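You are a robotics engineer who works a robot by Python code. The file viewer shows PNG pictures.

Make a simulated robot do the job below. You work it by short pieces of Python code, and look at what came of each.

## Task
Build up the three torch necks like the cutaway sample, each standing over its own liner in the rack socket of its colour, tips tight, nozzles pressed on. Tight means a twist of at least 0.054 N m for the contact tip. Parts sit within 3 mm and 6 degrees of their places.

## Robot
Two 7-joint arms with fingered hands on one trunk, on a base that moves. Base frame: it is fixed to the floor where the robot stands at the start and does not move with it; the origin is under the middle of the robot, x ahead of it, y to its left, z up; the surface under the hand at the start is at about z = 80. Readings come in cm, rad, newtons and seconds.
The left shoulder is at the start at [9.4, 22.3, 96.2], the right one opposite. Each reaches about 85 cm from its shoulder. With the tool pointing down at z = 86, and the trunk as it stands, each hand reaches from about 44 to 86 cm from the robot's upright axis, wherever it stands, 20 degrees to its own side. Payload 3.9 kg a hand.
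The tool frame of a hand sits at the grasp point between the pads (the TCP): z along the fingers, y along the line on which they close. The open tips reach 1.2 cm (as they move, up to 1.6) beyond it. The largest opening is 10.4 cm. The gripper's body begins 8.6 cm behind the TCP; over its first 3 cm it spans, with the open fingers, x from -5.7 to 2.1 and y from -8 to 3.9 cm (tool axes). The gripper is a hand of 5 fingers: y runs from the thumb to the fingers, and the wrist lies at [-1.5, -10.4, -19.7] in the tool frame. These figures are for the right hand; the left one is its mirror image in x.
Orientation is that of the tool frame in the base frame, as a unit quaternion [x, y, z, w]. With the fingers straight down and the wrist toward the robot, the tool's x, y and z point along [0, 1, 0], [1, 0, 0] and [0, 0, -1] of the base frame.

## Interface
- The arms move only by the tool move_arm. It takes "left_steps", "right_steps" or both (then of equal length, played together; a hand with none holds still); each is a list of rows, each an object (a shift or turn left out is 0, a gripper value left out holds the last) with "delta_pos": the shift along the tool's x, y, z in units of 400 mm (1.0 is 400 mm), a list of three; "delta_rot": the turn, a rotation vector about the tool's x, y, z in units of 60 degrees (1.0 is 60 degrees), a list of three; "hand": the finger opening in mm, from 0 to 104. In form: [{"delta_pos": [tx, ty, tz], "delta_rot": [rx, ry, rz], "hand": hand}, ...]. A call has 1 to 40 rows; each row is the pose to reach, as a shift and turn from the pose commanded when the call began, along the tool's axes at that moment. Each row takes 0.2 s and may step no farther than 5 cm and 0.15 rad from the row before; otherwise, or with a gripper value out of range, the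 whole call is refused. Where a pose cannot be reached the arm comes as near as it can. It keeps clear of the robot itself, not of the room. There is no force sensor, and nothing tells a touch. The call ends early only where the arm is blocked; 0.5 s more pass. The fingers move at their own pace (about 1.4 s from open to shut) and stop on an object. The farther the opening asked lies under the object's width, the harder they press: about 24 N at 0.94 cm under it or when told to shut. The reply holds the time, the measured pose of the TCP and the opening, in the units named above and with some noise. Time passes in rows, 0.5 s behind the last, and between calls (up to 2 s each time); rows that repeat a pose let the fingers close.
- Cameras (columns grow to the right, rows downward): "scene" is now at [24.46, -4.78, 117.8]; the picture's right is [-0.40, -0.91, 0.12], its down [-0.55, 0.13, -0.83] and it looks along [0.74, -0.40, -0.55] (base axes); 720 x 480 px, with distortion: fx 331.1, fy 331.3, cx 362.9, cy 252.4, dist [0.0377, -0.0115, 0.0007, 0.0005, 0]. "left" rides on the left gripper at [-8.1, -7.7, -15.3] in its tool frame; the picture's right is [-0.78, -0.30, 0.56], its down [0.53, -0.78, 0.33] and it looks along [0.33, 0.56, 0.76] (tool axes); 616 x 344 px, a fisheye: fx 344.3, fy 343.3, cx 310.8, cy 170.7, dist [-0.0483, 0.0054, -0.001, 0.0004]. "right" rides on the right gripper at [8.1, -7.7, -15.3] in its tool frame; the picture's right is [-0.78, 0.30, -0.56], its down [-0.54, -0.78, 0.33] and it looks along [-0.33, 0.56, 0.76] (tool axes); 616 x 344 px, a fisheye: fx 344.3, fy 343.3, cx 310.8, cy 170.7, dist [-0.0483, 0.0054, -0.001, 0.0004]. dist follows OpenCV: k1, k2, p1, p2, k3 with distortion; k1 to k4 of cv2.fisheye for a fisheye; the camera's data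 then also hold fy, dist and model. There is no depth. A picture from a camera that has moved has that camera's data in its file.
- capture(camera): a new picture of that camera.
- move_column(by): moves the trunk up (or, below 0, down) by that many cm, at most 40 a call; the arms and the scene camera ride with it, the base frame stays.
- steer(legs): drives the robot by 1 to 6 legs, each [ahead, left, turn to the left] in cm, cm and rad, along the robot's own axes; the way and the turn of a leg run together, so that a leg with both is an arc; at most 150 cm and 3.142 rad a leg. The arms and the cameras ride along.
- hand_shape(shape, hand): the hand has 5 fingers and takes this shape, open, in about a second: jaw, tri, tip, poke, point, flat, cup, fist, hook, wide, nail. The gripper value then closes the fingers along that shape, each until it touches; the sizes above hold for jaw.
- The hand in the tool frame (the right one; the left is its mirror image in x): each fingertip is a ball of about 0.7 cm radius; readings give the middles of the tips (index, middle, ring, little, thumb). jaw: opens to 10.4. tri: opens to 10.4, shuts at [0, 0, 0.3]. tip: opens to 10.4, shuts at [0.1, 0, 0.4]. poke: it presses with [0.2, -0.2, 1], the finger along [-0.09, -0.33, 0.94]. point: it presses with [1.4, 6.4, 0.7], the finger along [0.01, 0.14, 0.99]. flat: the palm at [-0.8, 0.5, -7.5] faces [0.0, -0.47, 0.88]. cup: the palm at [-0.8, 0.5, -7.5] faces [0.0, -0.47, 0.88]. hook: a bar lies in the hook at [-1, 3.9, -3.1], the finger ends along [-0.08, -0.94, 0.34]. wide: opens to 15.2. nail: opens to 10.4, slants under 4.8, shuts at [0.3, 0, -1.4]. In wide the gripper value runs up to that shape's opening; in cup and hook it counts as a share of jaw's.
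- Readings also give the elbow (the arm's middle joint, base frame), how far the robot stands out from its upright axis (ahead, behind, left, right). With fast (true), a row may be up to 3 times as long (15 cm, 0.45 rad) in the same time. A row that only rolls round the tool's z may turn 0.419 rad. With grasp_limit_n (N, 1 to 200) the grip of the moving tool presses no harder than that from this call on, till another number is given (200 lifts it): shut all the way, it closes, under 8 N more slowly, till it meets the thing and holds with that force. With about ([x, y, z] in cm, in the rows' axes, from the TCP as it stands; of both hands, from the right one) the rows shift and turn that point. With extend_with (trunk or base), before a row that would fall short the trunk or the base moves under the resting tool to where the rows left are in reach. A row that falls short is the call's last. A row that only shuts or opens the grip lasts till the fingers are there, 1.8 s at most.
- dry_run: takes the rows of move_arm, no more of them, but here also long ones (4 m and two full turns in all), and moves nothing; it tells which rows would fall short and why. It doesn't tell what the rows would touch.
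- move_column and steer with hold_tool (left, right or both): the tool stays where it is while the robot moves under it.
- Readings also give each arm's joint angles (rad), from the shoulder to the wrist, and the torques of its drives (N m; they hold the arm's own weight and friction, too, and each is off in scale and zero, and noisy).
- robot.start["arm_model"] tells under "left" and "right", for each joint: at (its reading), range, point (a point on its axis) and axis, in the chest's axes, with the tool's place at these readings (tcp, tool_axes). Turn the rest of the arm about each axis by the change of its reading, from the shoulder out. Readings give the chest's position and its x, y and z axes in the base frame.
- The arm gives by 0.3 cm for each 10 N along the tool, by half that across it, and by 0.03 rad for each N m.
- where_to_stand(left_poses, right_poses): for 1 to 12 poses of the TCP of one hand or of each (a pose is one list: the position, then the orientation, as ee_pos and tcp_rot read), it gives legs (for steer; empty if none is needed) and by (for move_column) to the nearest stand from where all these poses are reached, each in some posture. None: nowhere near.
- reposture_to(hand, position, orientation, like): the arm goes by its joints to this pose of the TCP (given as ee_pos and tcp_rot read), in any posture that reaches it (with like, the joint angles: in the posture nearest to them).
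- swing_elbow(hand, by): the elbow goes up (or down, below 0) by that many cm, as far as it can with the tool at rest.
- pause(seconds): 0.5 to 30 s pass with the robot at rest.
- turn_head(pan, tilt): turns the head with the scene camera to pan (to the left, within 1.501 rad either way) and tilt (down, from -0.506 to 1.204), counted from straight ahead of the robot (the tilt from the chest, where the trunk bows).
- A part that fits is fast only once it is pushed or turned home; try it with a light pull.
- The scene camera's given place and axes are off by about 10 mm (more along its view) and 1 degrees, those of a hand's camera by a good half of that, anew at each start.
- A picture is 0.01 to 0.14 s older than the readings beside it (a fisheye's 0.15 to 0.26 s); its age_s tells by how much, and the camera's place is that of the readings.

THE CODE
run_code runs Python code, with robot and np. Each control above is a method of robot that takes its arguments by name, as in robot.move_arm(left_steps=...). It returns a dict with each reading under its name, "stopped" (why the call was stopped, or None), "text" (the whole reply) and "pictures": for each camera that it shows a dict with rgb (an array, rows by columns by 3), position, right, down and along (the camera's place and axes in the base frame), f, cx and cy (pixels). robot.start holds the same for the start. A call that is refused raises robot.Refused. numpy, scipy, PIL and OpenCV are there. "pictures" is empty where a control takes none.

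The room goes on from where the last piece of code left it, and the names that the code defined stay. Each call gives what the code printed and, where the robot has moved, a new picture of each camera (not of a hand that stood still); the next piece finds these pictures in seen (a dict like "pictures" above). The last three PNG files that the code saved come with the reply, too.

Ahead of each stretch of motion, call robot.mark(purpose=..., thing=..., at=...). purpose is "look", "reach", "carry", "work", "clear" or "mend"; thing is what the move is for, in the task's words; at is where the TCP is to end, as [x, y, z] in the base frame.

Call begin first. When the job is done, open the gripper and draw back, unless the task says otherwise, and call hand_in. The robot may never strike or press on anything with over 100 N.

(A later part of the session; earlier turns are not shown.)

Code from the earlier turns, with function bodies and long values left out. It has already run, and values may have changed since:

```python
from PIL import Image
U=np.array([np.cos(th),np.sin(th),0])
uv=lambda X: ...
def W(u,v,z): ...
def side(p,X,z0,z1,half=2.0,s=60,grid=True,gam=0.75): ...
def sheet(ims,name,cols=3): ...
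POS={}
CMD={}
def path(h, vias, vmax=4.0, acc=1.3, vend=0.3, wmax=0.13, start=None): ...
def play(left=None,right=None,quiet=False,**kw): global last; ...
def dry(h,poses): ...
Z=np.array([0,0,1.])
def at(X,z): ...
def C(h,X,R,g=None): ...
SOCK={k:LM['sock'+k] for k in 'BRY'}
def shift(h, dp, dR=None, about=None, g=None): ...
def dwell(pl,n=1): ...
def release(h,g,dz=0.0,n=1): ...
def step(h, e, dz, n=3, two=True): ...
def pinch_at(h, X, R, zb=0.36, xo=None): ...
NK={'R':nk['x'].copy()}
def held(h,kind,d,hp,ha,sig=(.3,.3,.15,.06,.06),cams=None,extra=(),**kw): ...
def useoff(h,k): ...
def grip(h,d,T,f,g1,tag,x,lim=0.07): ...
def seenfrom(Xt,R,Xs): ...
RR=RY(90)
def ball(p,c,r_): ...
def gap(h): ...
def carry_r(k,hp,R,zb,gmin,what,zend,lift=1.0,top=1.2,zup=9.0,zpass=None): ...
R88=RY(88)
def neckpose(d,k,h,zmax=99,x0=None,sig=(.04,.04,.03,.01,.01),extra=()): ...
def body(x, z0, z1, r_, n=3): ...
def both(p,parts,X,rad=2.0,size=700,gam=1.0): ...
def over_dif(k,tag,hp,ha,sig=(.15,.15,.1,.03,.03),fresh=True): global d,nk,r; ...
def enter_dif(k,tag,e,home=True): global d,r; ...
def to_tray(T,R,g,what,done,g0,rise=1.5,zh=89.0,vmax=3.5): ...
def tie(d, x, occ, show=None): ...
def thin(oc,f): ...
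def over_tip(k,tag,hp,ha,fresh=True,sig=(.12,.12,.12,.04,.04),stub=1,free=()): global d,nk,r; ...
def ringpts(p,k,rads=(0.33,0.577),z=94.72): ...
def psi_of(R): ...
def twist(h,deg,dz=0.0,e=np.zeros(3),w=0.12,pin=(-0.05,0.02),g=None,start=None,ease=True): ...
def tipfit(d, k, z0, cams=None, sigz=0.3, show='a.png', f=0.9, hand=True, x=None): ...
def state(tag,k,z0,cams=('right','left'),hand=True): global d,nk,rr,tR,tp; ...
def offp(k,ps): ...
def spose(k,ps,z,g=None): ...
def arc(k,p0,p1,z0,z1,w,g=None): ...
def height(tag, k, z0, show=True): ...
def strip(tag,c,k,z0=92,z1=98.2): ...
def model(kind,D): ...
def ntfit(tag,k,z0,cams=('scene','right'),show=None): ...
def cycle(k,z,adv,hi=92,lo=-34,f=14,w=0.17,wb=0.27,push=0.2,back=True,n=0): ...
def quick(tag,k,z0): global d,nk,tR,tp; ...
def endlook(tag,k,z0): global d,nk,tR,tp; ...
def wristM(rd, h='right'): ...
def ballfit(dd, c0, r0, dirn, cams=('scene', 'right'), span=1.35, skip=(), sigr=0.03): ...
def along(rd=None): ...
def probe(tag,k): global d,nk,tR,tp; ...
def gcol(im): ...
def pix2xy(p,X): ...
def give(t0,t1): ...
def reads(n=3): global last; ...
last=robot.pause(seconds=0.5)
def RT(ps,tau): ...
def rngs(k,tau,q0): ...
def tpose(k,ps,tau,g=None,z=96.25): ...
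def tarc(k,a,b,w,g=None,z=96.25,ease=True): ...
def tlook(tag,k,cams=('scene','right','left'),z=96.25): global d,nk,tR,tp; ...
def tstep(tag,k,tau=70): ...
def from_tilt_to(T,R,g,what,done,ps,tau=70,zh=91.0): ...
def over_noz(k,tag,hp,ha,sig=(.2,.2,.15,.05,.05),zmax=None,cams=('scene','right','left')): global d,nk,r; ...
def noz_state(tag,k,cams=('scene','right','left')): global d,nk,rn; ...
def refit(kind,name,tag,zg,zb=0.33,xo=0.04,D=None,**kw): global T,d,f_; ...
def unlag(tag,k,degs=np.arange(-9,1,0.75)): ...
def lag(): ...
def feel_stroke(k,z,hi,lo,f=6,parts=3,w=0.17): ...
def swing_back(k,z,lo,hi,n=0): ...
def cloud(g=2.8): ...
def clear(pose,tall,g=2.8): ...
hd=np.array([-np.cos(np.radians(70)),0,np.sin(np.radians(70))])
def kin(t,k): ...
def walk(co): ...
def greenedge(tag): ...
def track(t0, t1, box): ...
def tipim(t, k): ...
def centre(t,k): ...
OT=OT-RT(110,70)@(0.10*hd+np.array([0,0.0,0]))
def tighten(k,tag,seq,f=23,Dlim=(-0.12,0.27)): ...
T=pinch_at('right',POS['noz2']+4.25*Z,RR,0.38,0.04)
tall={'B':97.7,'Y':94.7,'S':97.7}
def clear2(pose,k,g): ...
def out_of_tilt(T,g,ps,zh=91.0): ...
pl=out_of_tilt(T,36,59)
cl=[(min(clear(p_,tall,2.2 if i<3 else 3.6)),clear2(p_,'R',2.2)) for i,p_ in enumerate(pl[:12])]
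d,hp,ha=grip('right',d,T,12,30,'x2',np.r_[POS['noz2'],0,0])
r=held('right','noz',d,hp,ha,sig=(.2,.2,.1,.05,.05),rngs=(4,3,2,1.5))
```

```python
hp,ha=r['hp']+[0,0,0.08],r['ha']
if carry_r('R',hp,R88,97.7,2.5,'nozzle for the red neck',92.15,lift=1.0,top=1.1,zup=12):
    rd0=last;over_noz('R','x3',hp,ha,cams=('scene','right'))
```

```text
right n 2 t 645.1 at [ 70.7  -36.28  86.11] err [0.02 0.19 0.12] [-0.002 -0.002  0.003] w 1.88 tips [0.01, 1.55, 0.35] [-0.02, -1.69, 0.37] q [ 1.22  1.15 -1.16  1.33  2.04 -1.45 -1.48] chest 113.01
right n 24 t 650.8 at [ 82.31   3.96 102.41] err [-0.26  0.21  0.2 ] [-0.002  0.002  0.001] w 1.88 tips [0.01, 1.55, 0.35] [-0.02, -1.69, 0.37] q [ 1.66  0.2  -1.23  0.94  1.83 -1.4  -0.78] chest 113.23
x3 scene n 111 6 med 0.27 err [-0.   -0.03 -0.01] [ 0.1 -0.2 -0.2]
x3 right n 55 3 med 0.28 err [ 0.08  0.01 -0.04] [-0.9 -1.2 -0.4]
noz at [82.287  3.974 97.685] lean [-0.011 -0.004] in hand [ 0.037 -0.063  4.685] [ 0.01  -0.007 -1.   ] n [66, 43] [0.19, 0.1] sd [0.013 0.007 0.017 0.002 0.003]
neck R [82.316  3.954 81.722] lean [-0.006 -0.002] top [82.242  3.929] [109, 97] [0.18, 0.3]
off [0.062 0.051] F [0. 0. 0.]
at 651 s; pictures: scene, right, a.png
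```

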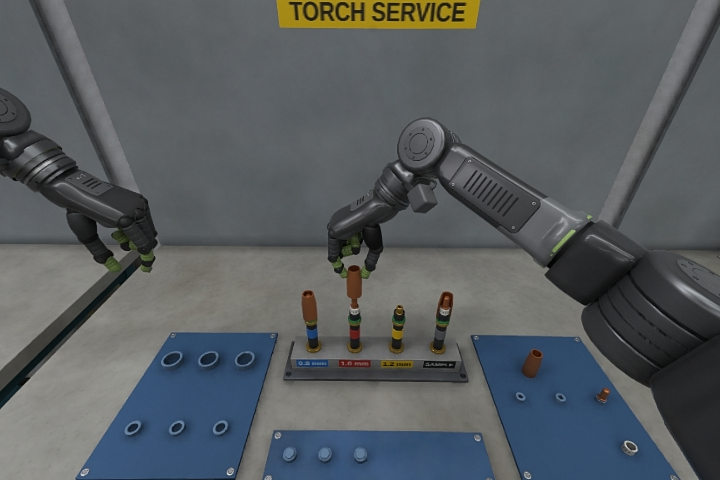

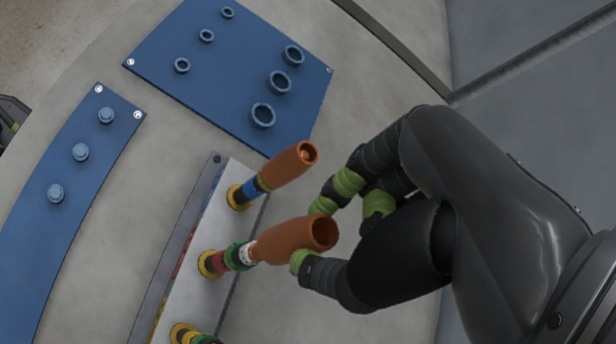

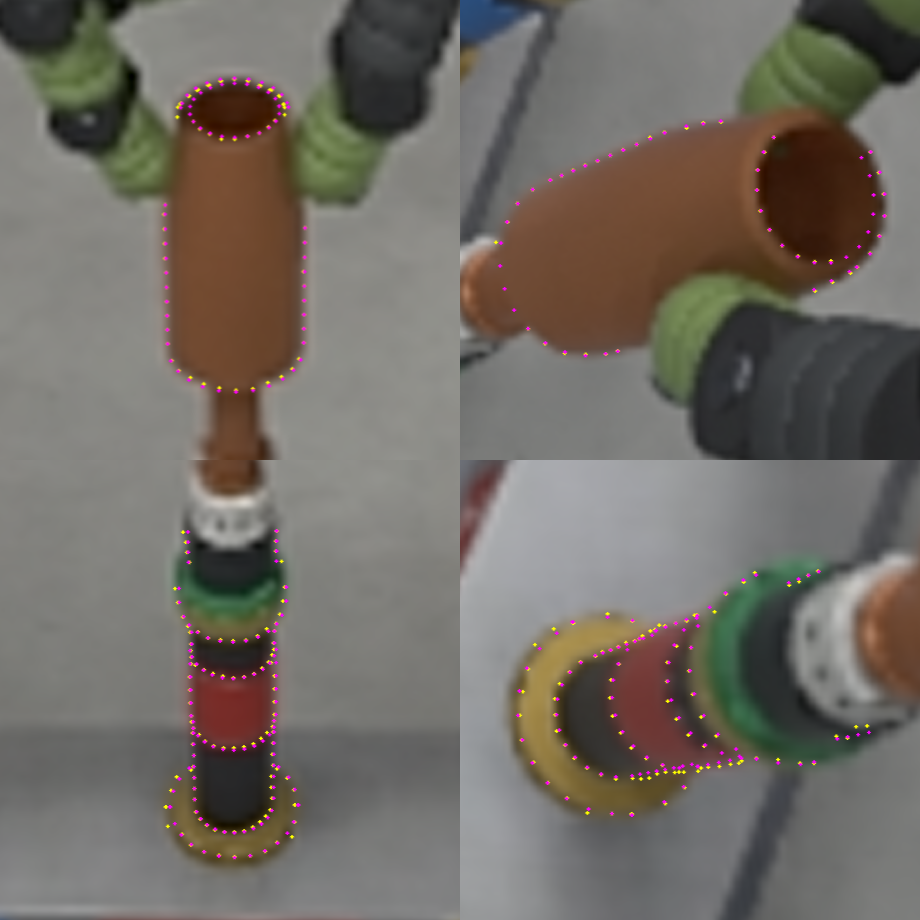

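```python
hp,ha=r['hp'],r['ha']
play(right=dwell(path('right',[shift('right',(95.1-r['x'][2])*Z+W(-0.02,-0.02,0))],vmax=1.0,vend=0.2),2))
over_noz('R','x4',hp,ha,cams=('scene','right'))
```

```text
right n 6 t 652.1 at [82.46  4.   99.65] err [-0.09  0.27  0.03] [-0.002  0.002  0.001] w 1.88 tips [0.01, 1.55, 0.35] [-0.02, -1.69, 0.37] q [ 1.62  0.2  -1.23  0.96  1.81 -1.37 -0.8 ] chest 113.23
x4 scene n 107 6 med 0.28 err [-0.01 -0.02 -0.01] [-0.1 -0.2 -0.4]
x4 right n 49 3 med 0.23 err [0.07 0.02 0.05] [-0.1 -1.2 -1.7]
noz at [82.443  3.958 95.013] lean [-0.008 -0.005] in hand [ 0.011 -0.034  4.75 ] [ 0.008 -0.006 -1.   ] n [66, 47] [0.19, 0.17] sd [0.012 0.007 0.017 0.002 0.002]
neck R [82.292  3.957 81.731] lean [-0.003 -0.003] top [82.257  3.921] [109, 98] [0.18, 0.24]
off [0.187 0.038] F [-0.102  0.876 -0.128]
at 652 s; pictures: scene, right, a.png
```

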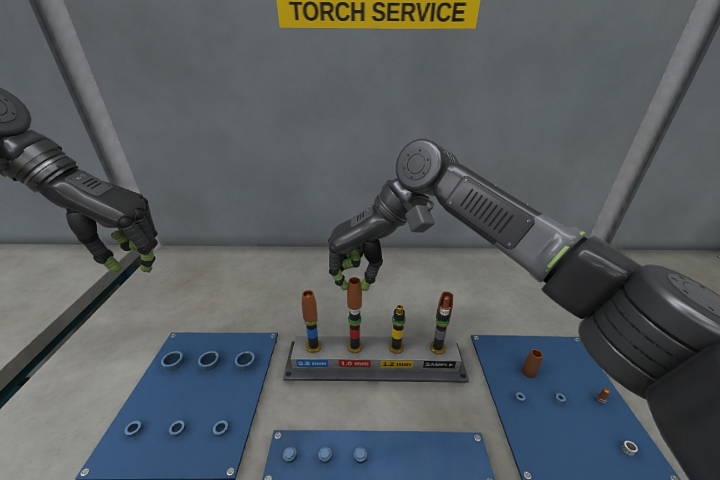

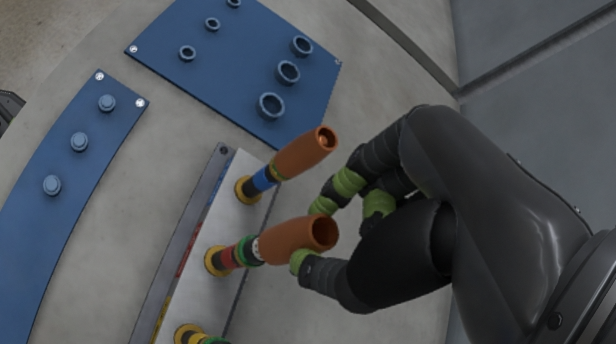

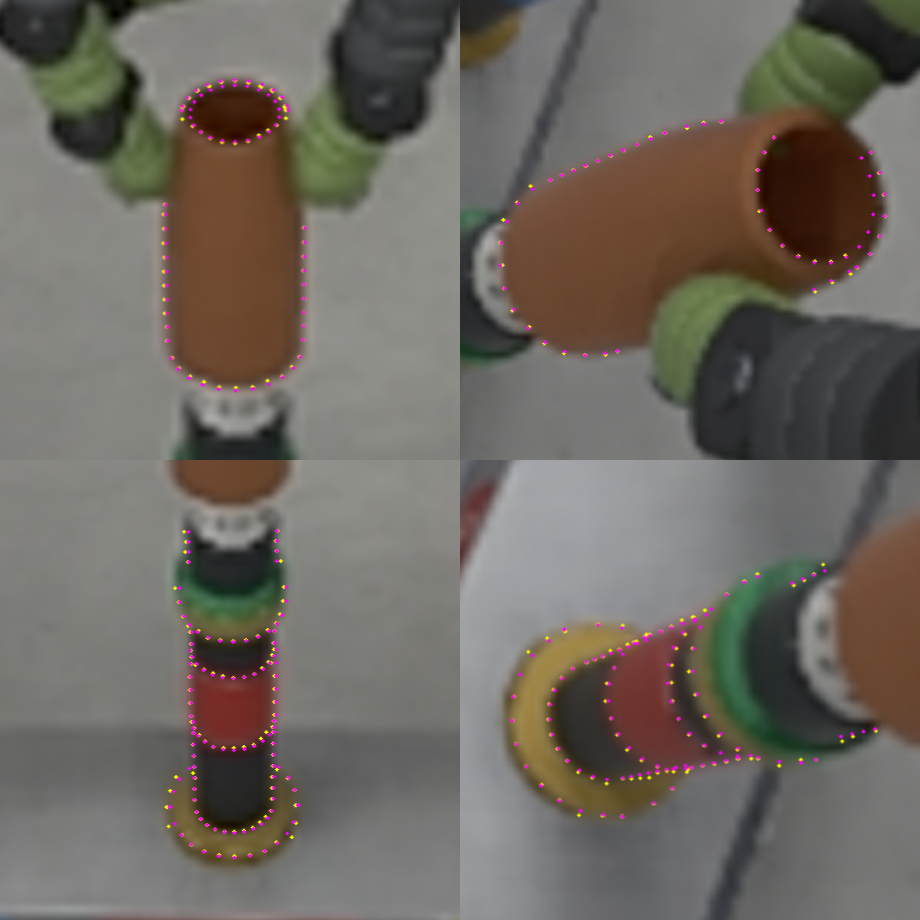

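```python
hp,ha=r['hp'],r['ha'];e=W(-0.16,-0.02,0)
play(right=dwell([shift('right',e),shift('right',e-0.3*Z),shift('right',e-0.8*Z),shift('right',e-1.2*Z)],2))
over_noz('R','x5',hp,ha,cams=('scene','right'))
```

```text
right n 6 t 653.4 at [82.3   3.95 98.48] err [-0.08  0.25  0.06] [-0.002  0.002  0.001] w 1.88 tips [0.01, 1.55, 0.35] [-0.02, -1.69, 0.37] q [ 1.6   0.22 -1.25  0.99  1.82 -1.34 -0.8 ] chest 113.13
x5 scene n 107 7 med 0.27 err [-0.   -0.04  0.  ] [ 0.1 -0.2 -0.2]
x5 right n 49 3 med 0.28 err [ 0.06  0.1  -0.02] [ 0.4 -1.6  0.7]
noz at [82.213  3.883 93.811] lean [-0.002 -0.002] in hand [ 0.055 -0.066  4.714] [ 0.002 -0.003 -1.   ] n [66, 47] [0.2, 0.18] sd [0.012 0.007 0.018 0.002 0.002]
neck R [82.296  3.957 81.731] lean [-0.002 -0.003] top [82.27   3.919] [104, 93] [0.18, 0.28]
off [-0.059 -0.039] F [-0.115  0.482  0.413]
at 653 s; pictures: scene, right, a.png
```

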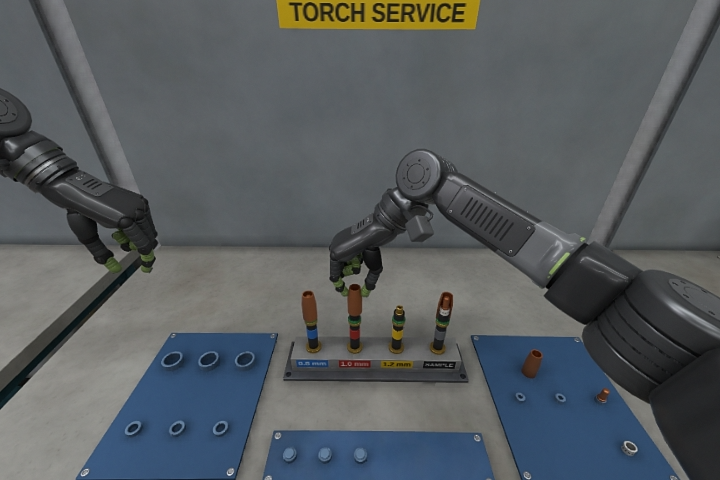

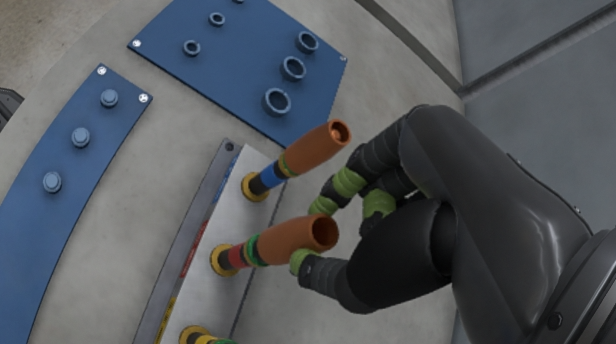

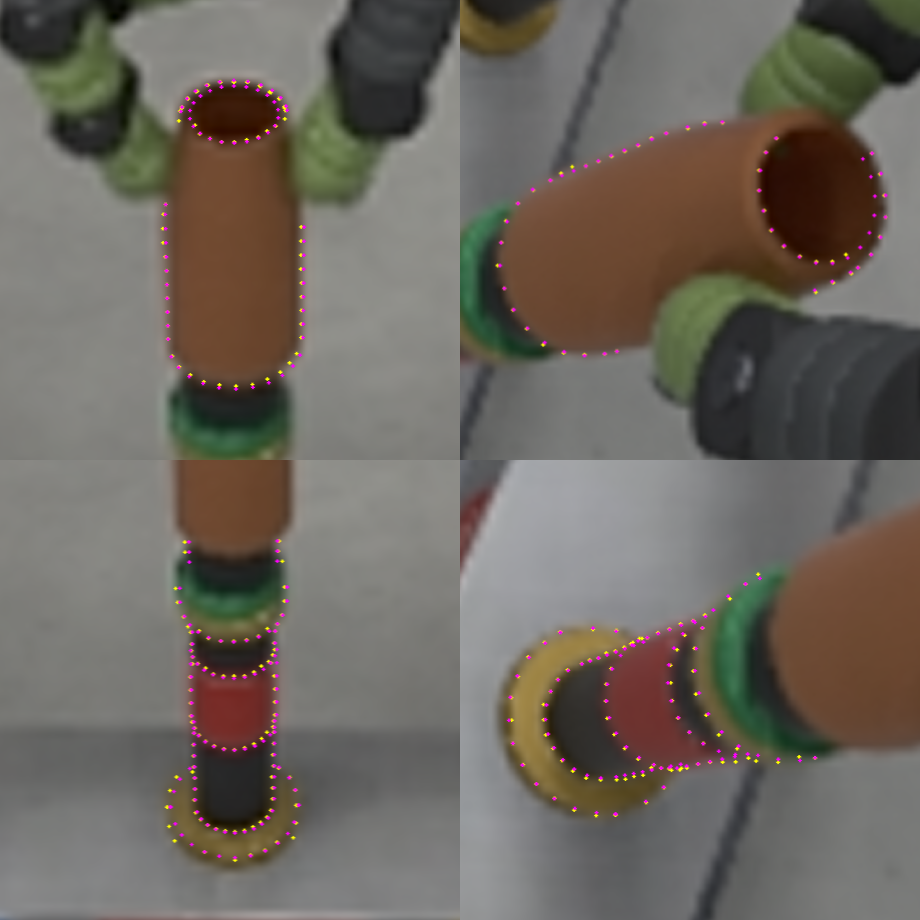

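```python
hp,ha=r['hp'],r['ha'];e=W(0.05,0.04,0)
robot.mark(purpose="work",thing="press the nozzle on the red torch neck",at=list(CMD['right'][0]+e+(92.15-r['x'][2])*Z))
play(right=dwell([shift('right',e-q_*Z) for q_ in (0.12,0.35,0.65,1.0,1.3)],2))
over_noz('R','x6',hp-[0,0,0.07],ha,cams=('scene','right'))
```

```text
right n 7 t 654.9 at [82.41  4.07 97.44] err [-0.02  0.32  0.32] [-0.002  0.002  0.001] w 1.9 tips [0.01, 1.55, 0.35] [-0.02, -1.69, 0.37] q [ 1.58  0.22 -1.26  0.98  1.81 -1.33 -0.81] chest 113.13
x6 scene n 105 7 med 0.26 err [-0.01 -0.01  0.  ] [-0.1 -0.  -0.4]
x6 right n 47 3 med 0.29 err [-0.03  0.01 -0.03] [-0.   0.   0.4]
noz at [82.312  3.969 92.745] lean [0.005 0.002] in hand [ 0.039 -0.049  4.719] [-0.006  0.001 -1.   ] n [65, 46] [0.21, 0.2] sd [0.012 0.007 0.019 0.002 0.002]
neck R [82.317  3.952 81.703] lean [ 0.001 -0.002] top [82.324  3.925] [99, 96] [0.19, 0.29]
off [-0.011  0.04 ] F [-0.037  0.804 -4.384]
at 655 s; pictures: scene, right, a.png
```

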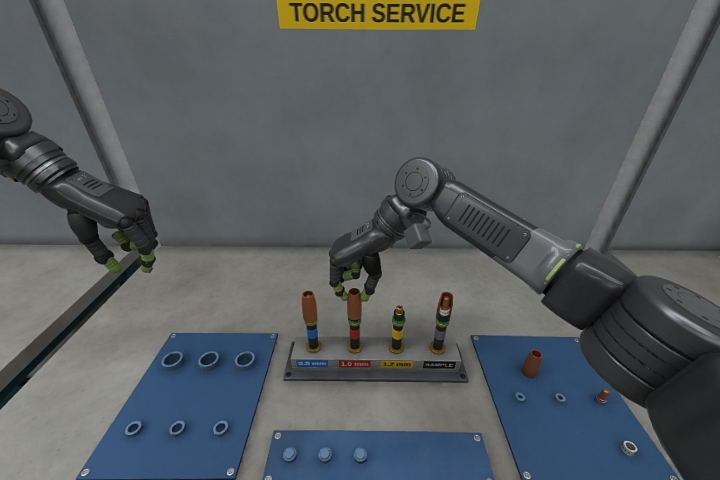

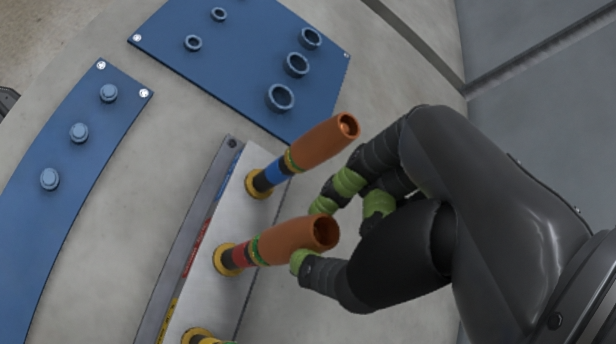

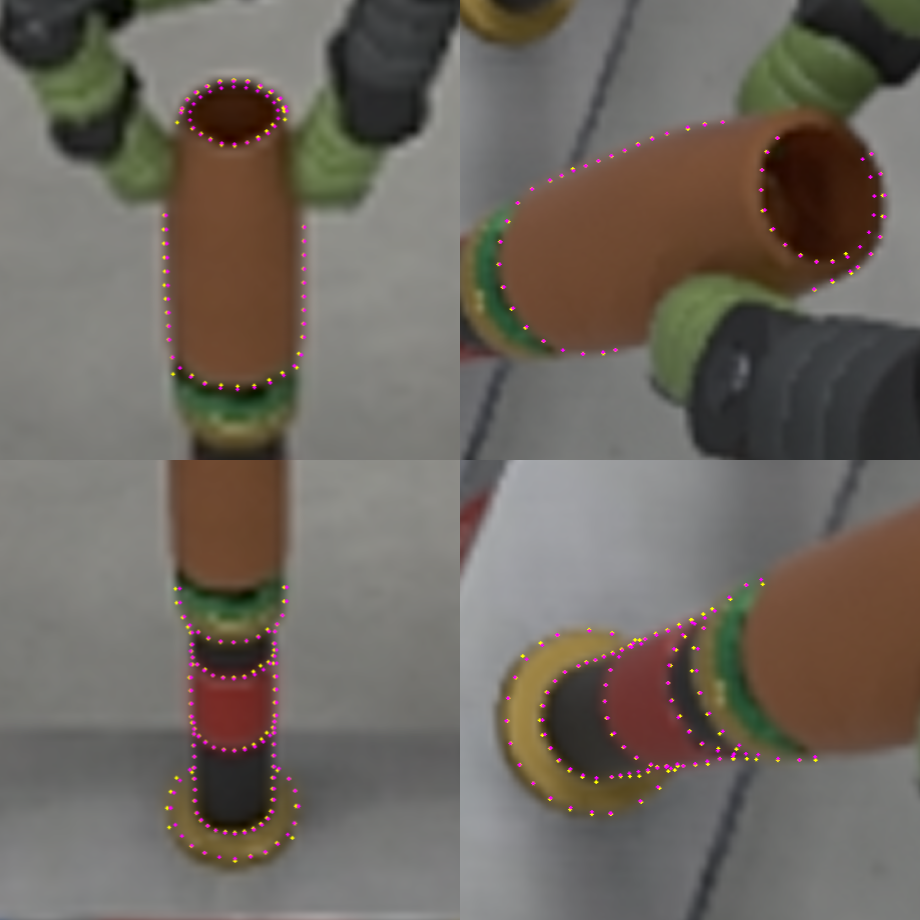

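```python
hp,ha=r['hp'],r['ha'];e=W(0.07,0.0,0)
play(right=dwell([shift('right',e*q_/1.65-q_*Z) for q_ in (0.25,0.6,0.95,1.3,1.55,1.65)],2),grasp_limit_n=13)
over_noz('R','x7',hp-[0,0,0.35],ha,cams=('scene','right'))
```

```text
right n 8 t 656.7 at [82.46  4.08 96.49] err [-0.05  0.33  1.02] [ 0.003 -0.004  0.001] w 1.97 tips [0.11, 1.56, 0.36] [-0.02, -1.69, 0.37] q [ 1.56  0.22 -1.25  0.98  1.8  -1.31 -0.82] chest 113.05
x7 scene n 100 6 med 0.26 err [-0.01 -0.02  0.01] [-0.1 -0.  -0.4]
x7 right n 46 3 med 0.28 err [-0.03 -0.05 -0.03] [-0.1 -0.3 -1.3]
noz at [82.34   4.044 92.143] lean [0.013 0.009] in hand [ 0.065 -0.076  4.405] [-0.019  0.013 -1.   ] n [64, 46] [0.16, 0.23] sd [0.014 0.008 0.019 0.002 0.003]
neck R [82.32   3.955 81.725] lean [-0.001  0.003] top [82.31   3.994] [101, 95] [0.1, 0.21]
off [0.028 0.058] F [  0.548   2.054 -15.757]
at 657 s; pictures: scene, right, a.png
```

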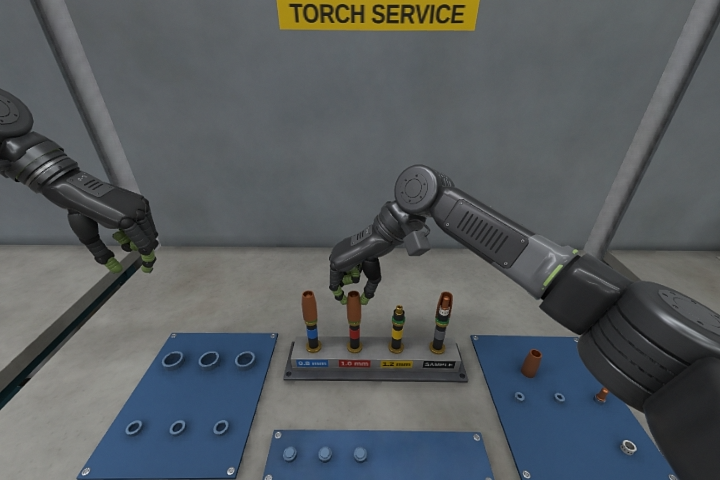

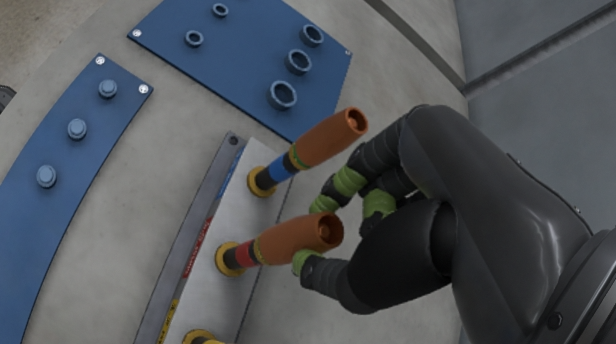

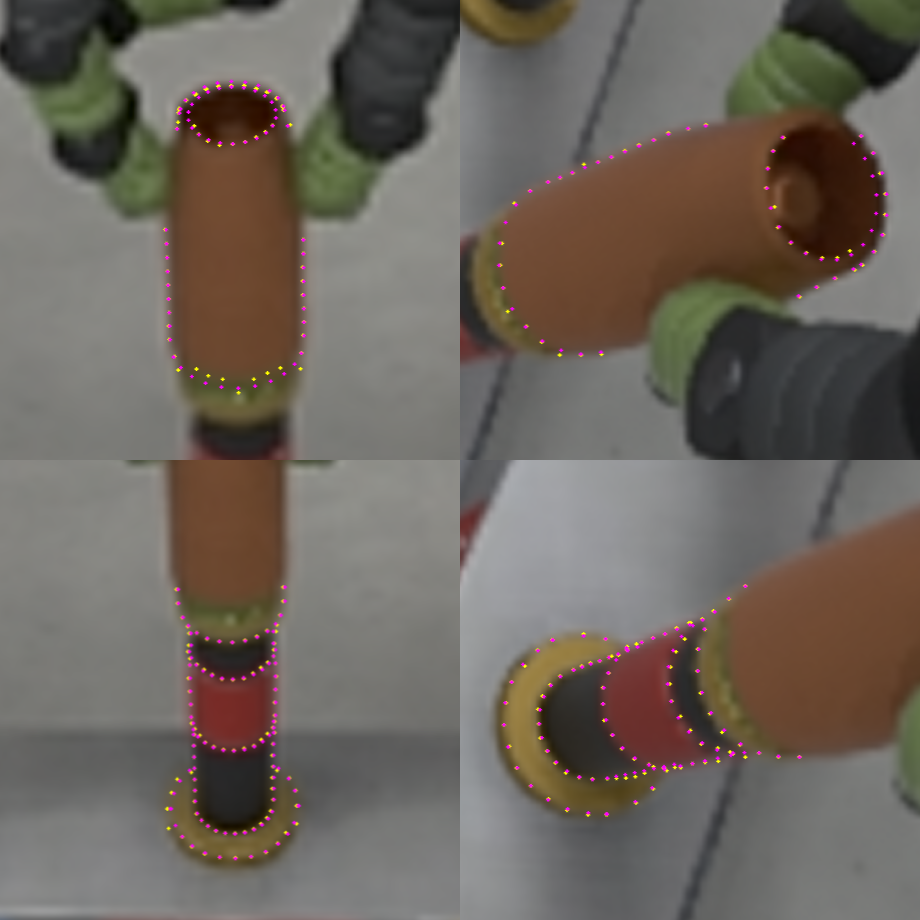

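```python
p0,R0=CMD['right']
robot.mark(purpose="clear",thing="red nozzle",at=list(p0+4*Z-4*U))
play(right=[(p0+0.3*Z,R0,36)],quiet=True)
T=pinch_at('right',POS['dif2']+0.85*Z,RR,0.33,0.04)
to_tray(T,RR,27,'gas diffuser for the yellow neck',None,36,rise=3.7,zh=89)
refit('dif','dif2','y1',0.85)
p=d['scene'];Image.fromarray(np.hstack([side(p,at(SOCK[k],95),89.5,99.0,half=1.8,s=70) for k in 'BRYS'])).save('b.png')
```

```text
right n 25 t 663.1 at [ 65.99 -39.2   81.82] err [-0.24  0.08  0.34] [0.    0.    0.003] w 2.65 tips [-0.04, 1.88, 0.36] [-0.04, -2.26, 0.35] q [ 1.12  1.28 -1.23  1.4   2.11 -1.35 -1.6 ] chest 112.87
y1 scene n 108 8 med 0.26 err [ 0.02 -0.03 -0.01] [ 0.1 -0.  -0.3]
y1 right n 44 3 med 0.41 err [-0.04  0.1  -0.06] [ 0.4  1.1 -1. ]
dif2 [ 66.054 -39.032  80.519] was [ 66.09  -39.056  80.48 ] [47, 50] [0.13, 0.22] tcp [ 66.058 -39.166  81.758] off [-0.171  0.11   0.278]
correction [ 0.035  0.134 -0.098]
at 663 s; pictures: scene, right, a.png, b.png
```

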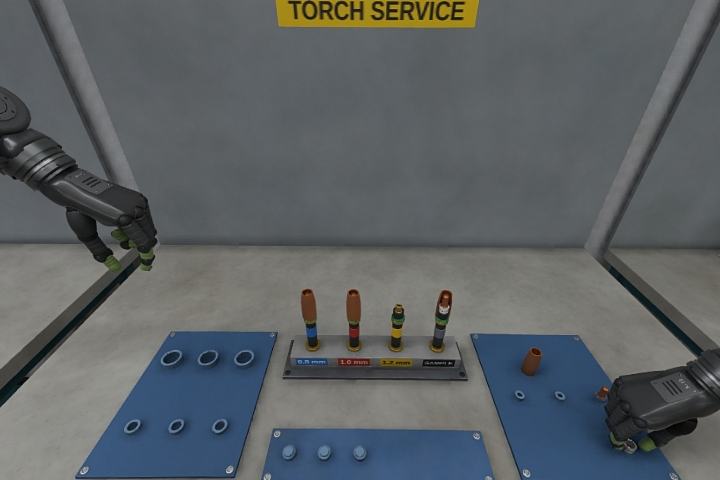

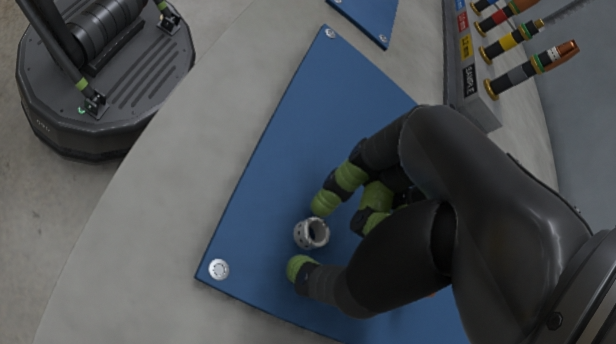

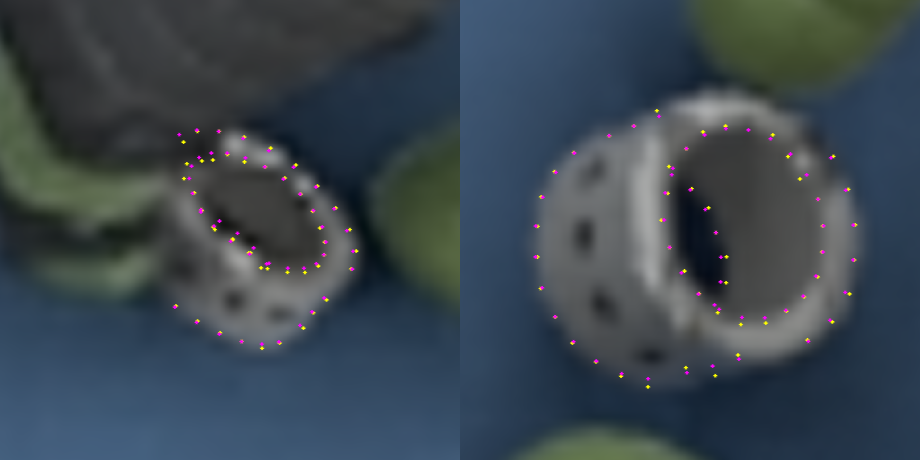

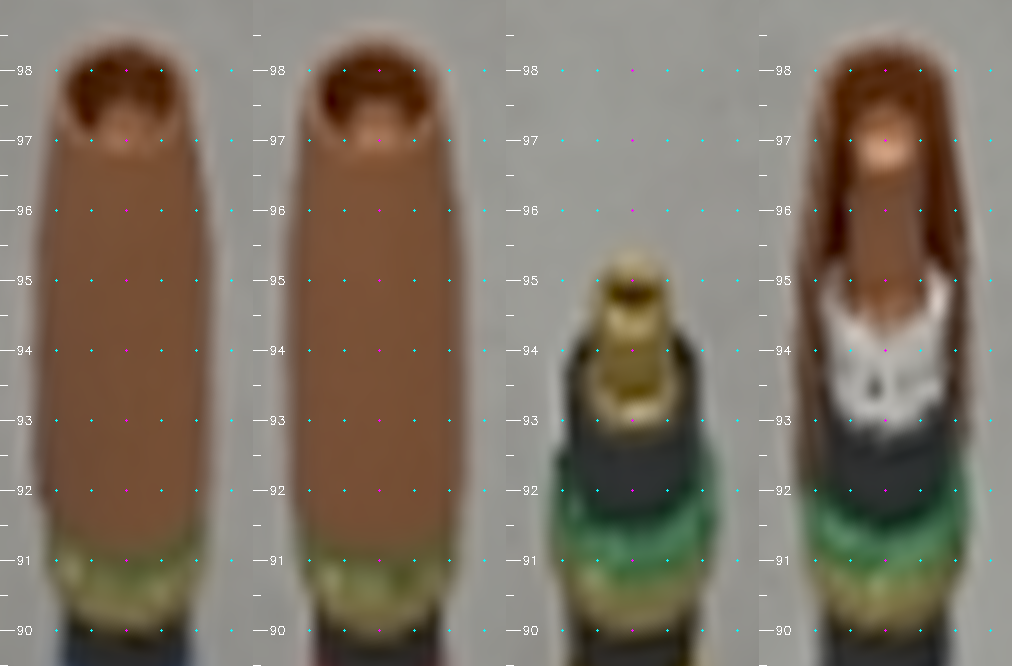

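```python
T=T+W(0,0.08,0)
d,hp,ha=grip('right',d,T,6,23,'y2',np.r_[POS['dif2'],0,0])
r=held('right','dif',d,hp,ha,sig=(.15,.15,.1,.03,.03),rngs=(3,2,1.5),minst=2.5);print(gap('right'));sheet(r['ims'],'a.png',2)
```

```text
right n 2 t 664.0 at [ 66.22 -38.73  81.7 ] err [-0.04  0.33  0.32] [ 0.    -0.002  0.003] w 2.23 tips [0.13, 1.39, 0.29] [0.08, -1.52, 0.27] q [ 1.12  1.28 -1.22  1.41  2.11 -1.35 -1.59] chest 112.87
y2 scene n 106 8 med 0.26 err [ 0.02 -0.02 -0.01] [-0.   0.  -0.3]
y2 right n 44 3 med 0.29 err [-0.05  0.   -0.11] [-0.1  0.7 -0. ]
in hand [ 0.142 -0.201  1.218] [-0.     0.001 -1.   ] [0.13, 1.39, 0.29] [0.08, -1.52, 0.27]
dif at [ 66.063 -38.853  80.529] lean [-0.002 -0.006] in hand [ 0.133 -0.022  1.169] [ 0.002 -0.005 -1.   ] n [22, 32] [0.18, 0.15] sd [0.014 0.01  0.019 0.012 0.008]
2.91
at 664 s; pictures: scene, right, a.png
```

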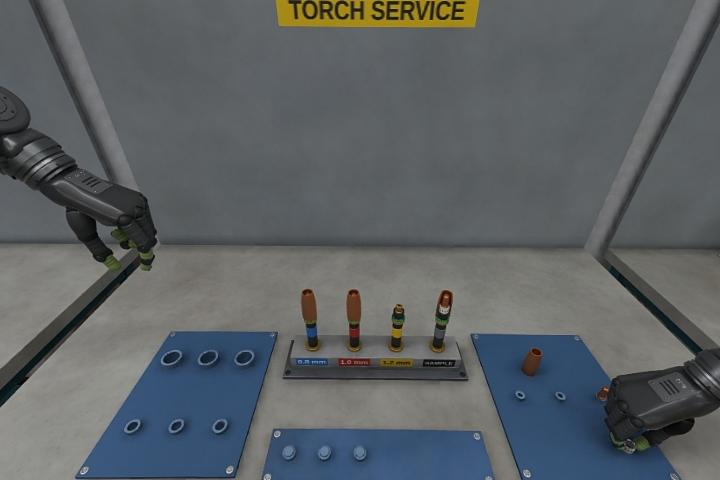

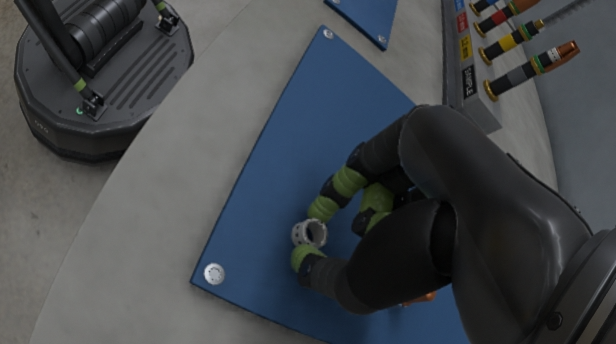

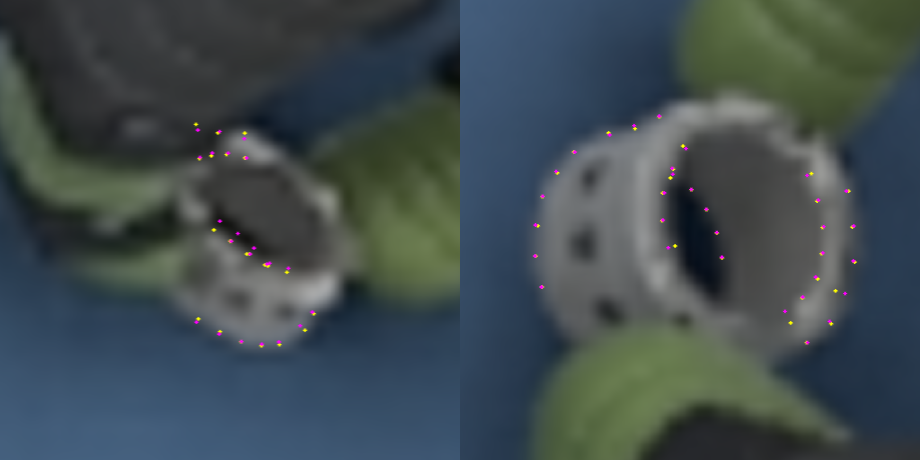

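```python
hp,ha=r['hp']+[0,-0.03,0.03],np.array([0,0,-1.])
NK['Y']=np.r_[W(82.30,-4.05,81.71),0,0]
if carry_r('Y',hp,R88,95.3,2.3,'gas diffuser for the yellow neck',93.55):
    rd0=last;over_dif('Y','y3',hp,ha,sig=(.08,.08,.06,.02,.012))
```

```text
right n 2 t 665.4 at [ 66.39 -38.88  82.36] err [ 0.12  0.18 -0.02] [-0.002  0.002 -0.001] w 1.87 tips [0.18, 1.33, 0.3] [0.04, -1.5, 0.17] q [ 1.13  1.28 -1.22  1.42  2.1  -1.36 -1.57] chest 112.98
right n 22 t 670.6 at [82.52 -3.96 96.55] err [-0.02  0.33  0.22] [-0.001 -0.006  0.001] w 1.76 tips [0.12, 1.26, 0.35] [0.05, -1.4, 0.1] q [ 1.54  0.4  -1.24  1.09  1.84 -1.36 -0.88] chest 113.15
y3 scene n 112 8 med 0.26 err [ 0.01 -0.02  0.  ] [ 0.   0.1 -0.2]
y3 right n 41 4 med 0.28 err [ 0.14  0.18 -0.02] [ 1.  -1.5 -1.2]
dif at [82.329 -3.792 95.175] lean [-0.007 -0.009] in hand [ 0.15  -0.014  1.243] [ 0.003 -0.008 -1.   ] n [27, 24] [0.39, 0.18] sd [0.02  0.011 0.028 0.013 0.007]
neck Y [82.32  -4.086 81.703] lean [-0.002  0.   ] top [82.297 -4.08 ] [121, 102] [0.2, 0.28]
off [0.033 0.288] F [0. 0. 0.]
at 671 s; pictures: scene, right, a.png
```

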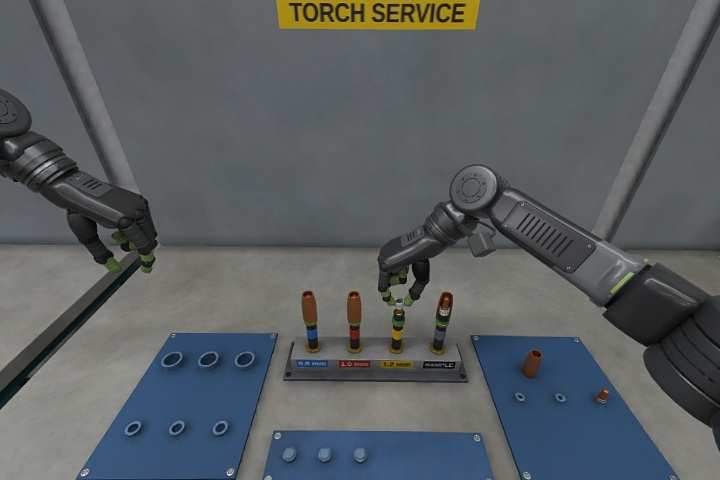

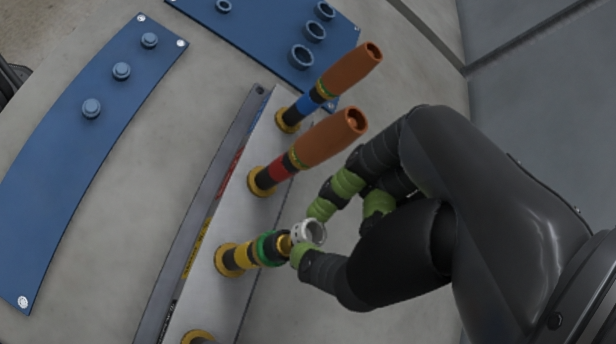

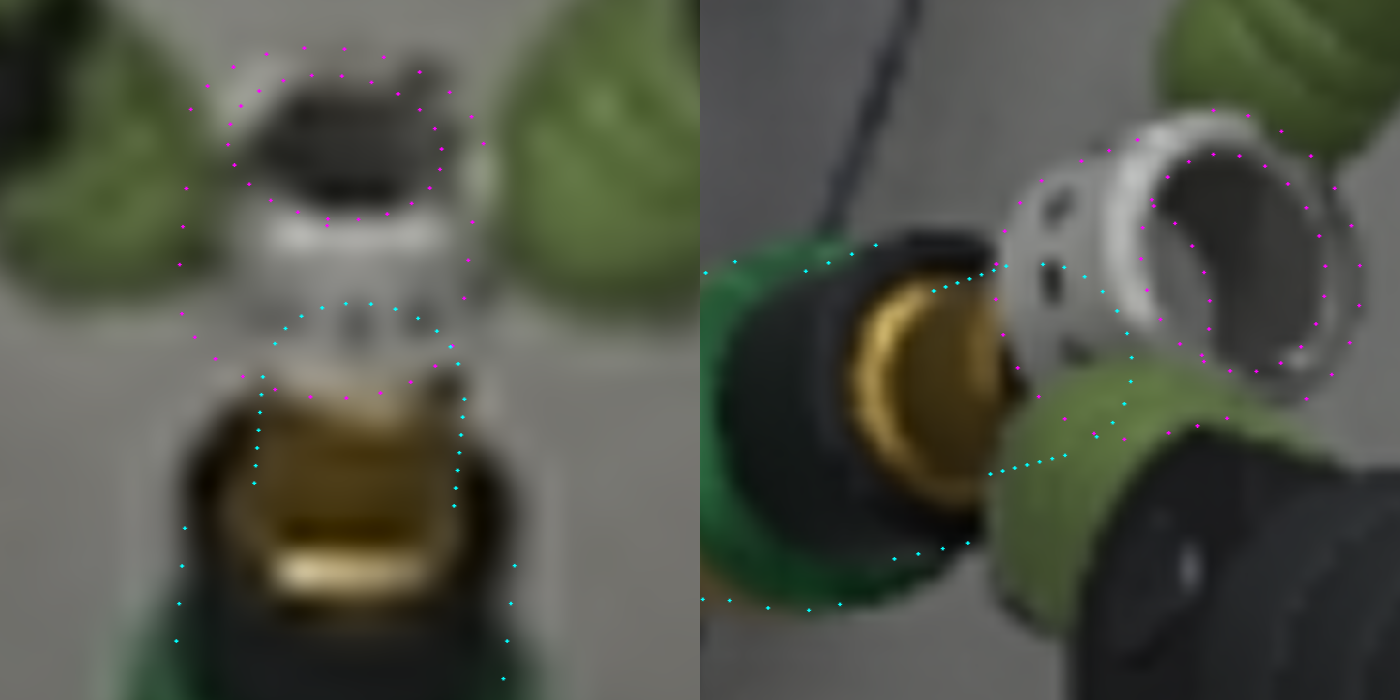

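```python
hp,ha=np.array([0.14,-0.06,1.21]),np.array([0,0,-1.])
step('right',W(-0.03,-0.21,0),0.22,two=False)
over_dif('Y','y4',hp,ha,sig=(.06,.06,.05,.015,.01))
```

```text
right n 4 t 671.5 at [82.45 -4.2  96.19] err [-0.05  0.29  0.08] [ 0.001 -0.004  0.001] w 1.65 tips [0.12, 1.26, 0.35] [0.12, -1.48, 0.3] q [ 1.54  0.4  -1.24  1.09  1.84 -1.36 -0.89] chest 113.15
y4 scene n 110 8 med 0.26 err [ 0.   -0.03  0.  ] [ 0.1  0.  -0.2]
y4 right n 40 4 med 0.28 err [ 0.01  0.04 -0.  ] [ 0.8 -0.7 -0.8]
dif at [82.33  -4.237 94.908] lean [-0.001 -0.004] in hand [ 0.132 -0.049  1.256] [-0.001 -0.003 -1.   ] n [29, 27] [0.25, 0.37] sd [0.017 0.011 0.023 0.011 0.007]
neck Y [82.326 -4.077 81.682] lean [ 0.001 -0.   ] top [82.338 -4.077] [121, 100] [0.19, 0.27]
off [-0.008 -0.159] F [0.307 0.13  0.237]
at 672 s; pictures: scene, a.png
```

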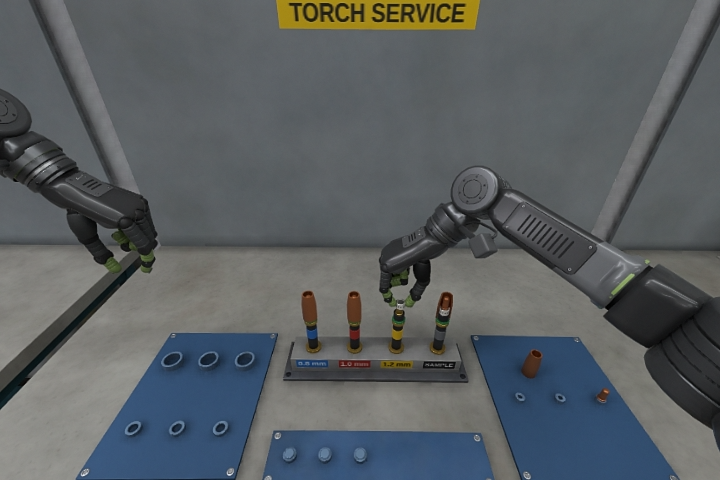

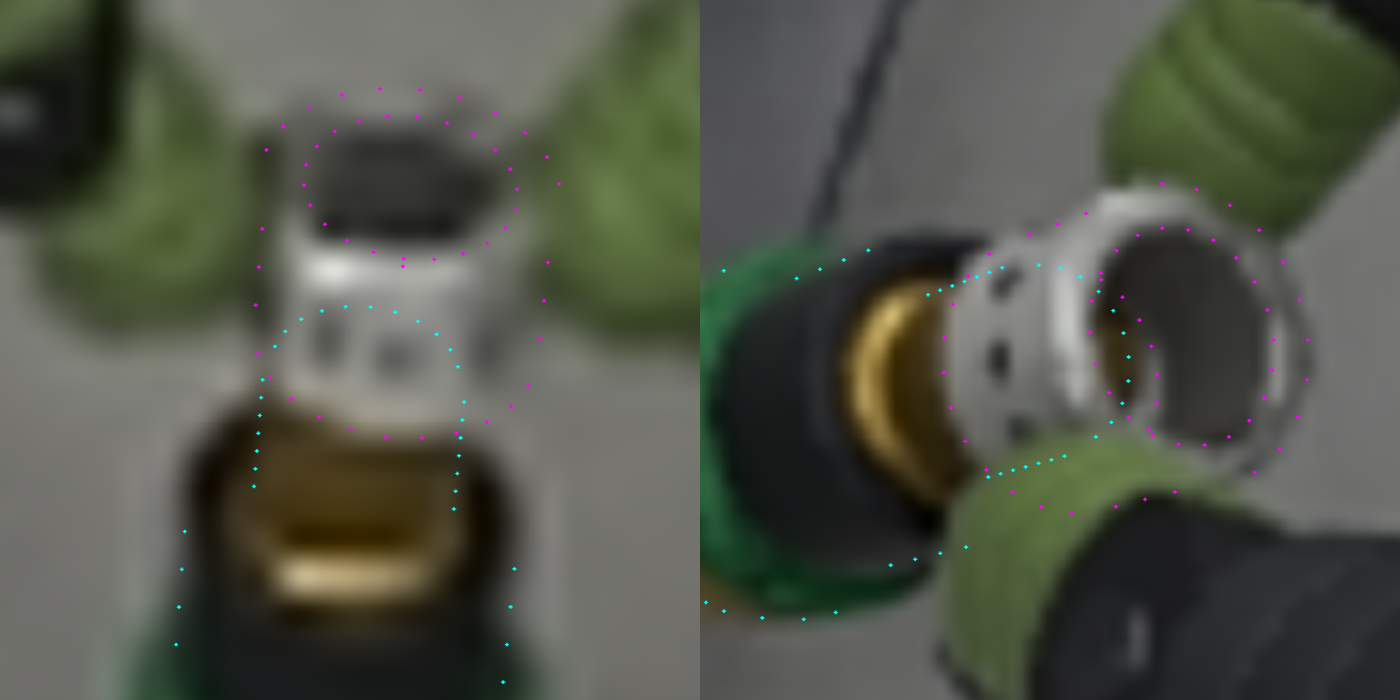

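```python
r['hp']=np.array([0.135,-0.05,1.23])
enter_dif('Y','y5',W(0.0,0.10,0))
```

```text
right n 6 t 672.8 at [82.52 -4.14 95.54] err [0.02 0.25 0.04] [ 0.001 -0.004  0.001] w 1.65 tips [0.12, 1.26, 0.35] [0.17, -1.43, 0.38] q [ 1.53  0.4  -1.24  1.09  1.83 -1.35 -0.9 ] chest 113.15
y5a scene n 112 8 med 0.26 err [ 0.   -0.03  0.  ] [ 0.1  0.1 -0.3]
y5a right n 41 4 med 0.28 err [ 0.04 -0.02 -0.13] [-1.5 -0.4 -0.8]
dif at [82.39  -4.182 94.31 ] lean [0.    0.003] in hand [ 0.128 -0.029  1.247] [-0.002  0.003 -1.   ] n [27, 28] [0.26, 0.24] sd [0.02  0.012 0.026 0.014 0.008]
neck Y [82.333 -4.069 81.69 ] lean [ 0.003 -0.004] top [82.373 -4.121] [110, 98] [0.19, 0.31]
off [ 0.019 -0.063] F [ 0.404 -0.182 -0.071]
right n 5 t 673.9 at [82.54 -4.11 94.82] err [0.04 0.28 0.24] [-0.001 -0.006  0.001] w 1.65 tips [0.12, 1.26, 0.35] [0.17, -1.43, 0.38] q [ 1.52  0.4  -1.24  1.09  1.83 -1.34 -0.9 ] chest 113.16
y5b scene n 110 6 med 0.24 err [-0.   -0.04 -0.  ] [ 0.1 -0.  -0.2]
y5b right n 40 4 med 0.29 err [-0.01 -0.01 -0.13] [-0.6 -0.3 -1.3]
dif at [82.314 -4.13  93.663] lean [ 0.011 -0.009] in hand [ 0.161 -0.035  1.204] [-0.015 -0.009 -1.   ] n [28, 25] [0.34, 0.33] sd [0.021 0.011 0.028 0.014 0.009]
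neck Y [82.339 -4.062 81.712] lean [-0.001 -0.002] top [82.323 -4.089] [105, 100] [0.19, 0.2]
off [-0.01  -0.043] F [ 0.198 -0.576 -2.323]
at 674 s; pictures: scene, right, a.png
```

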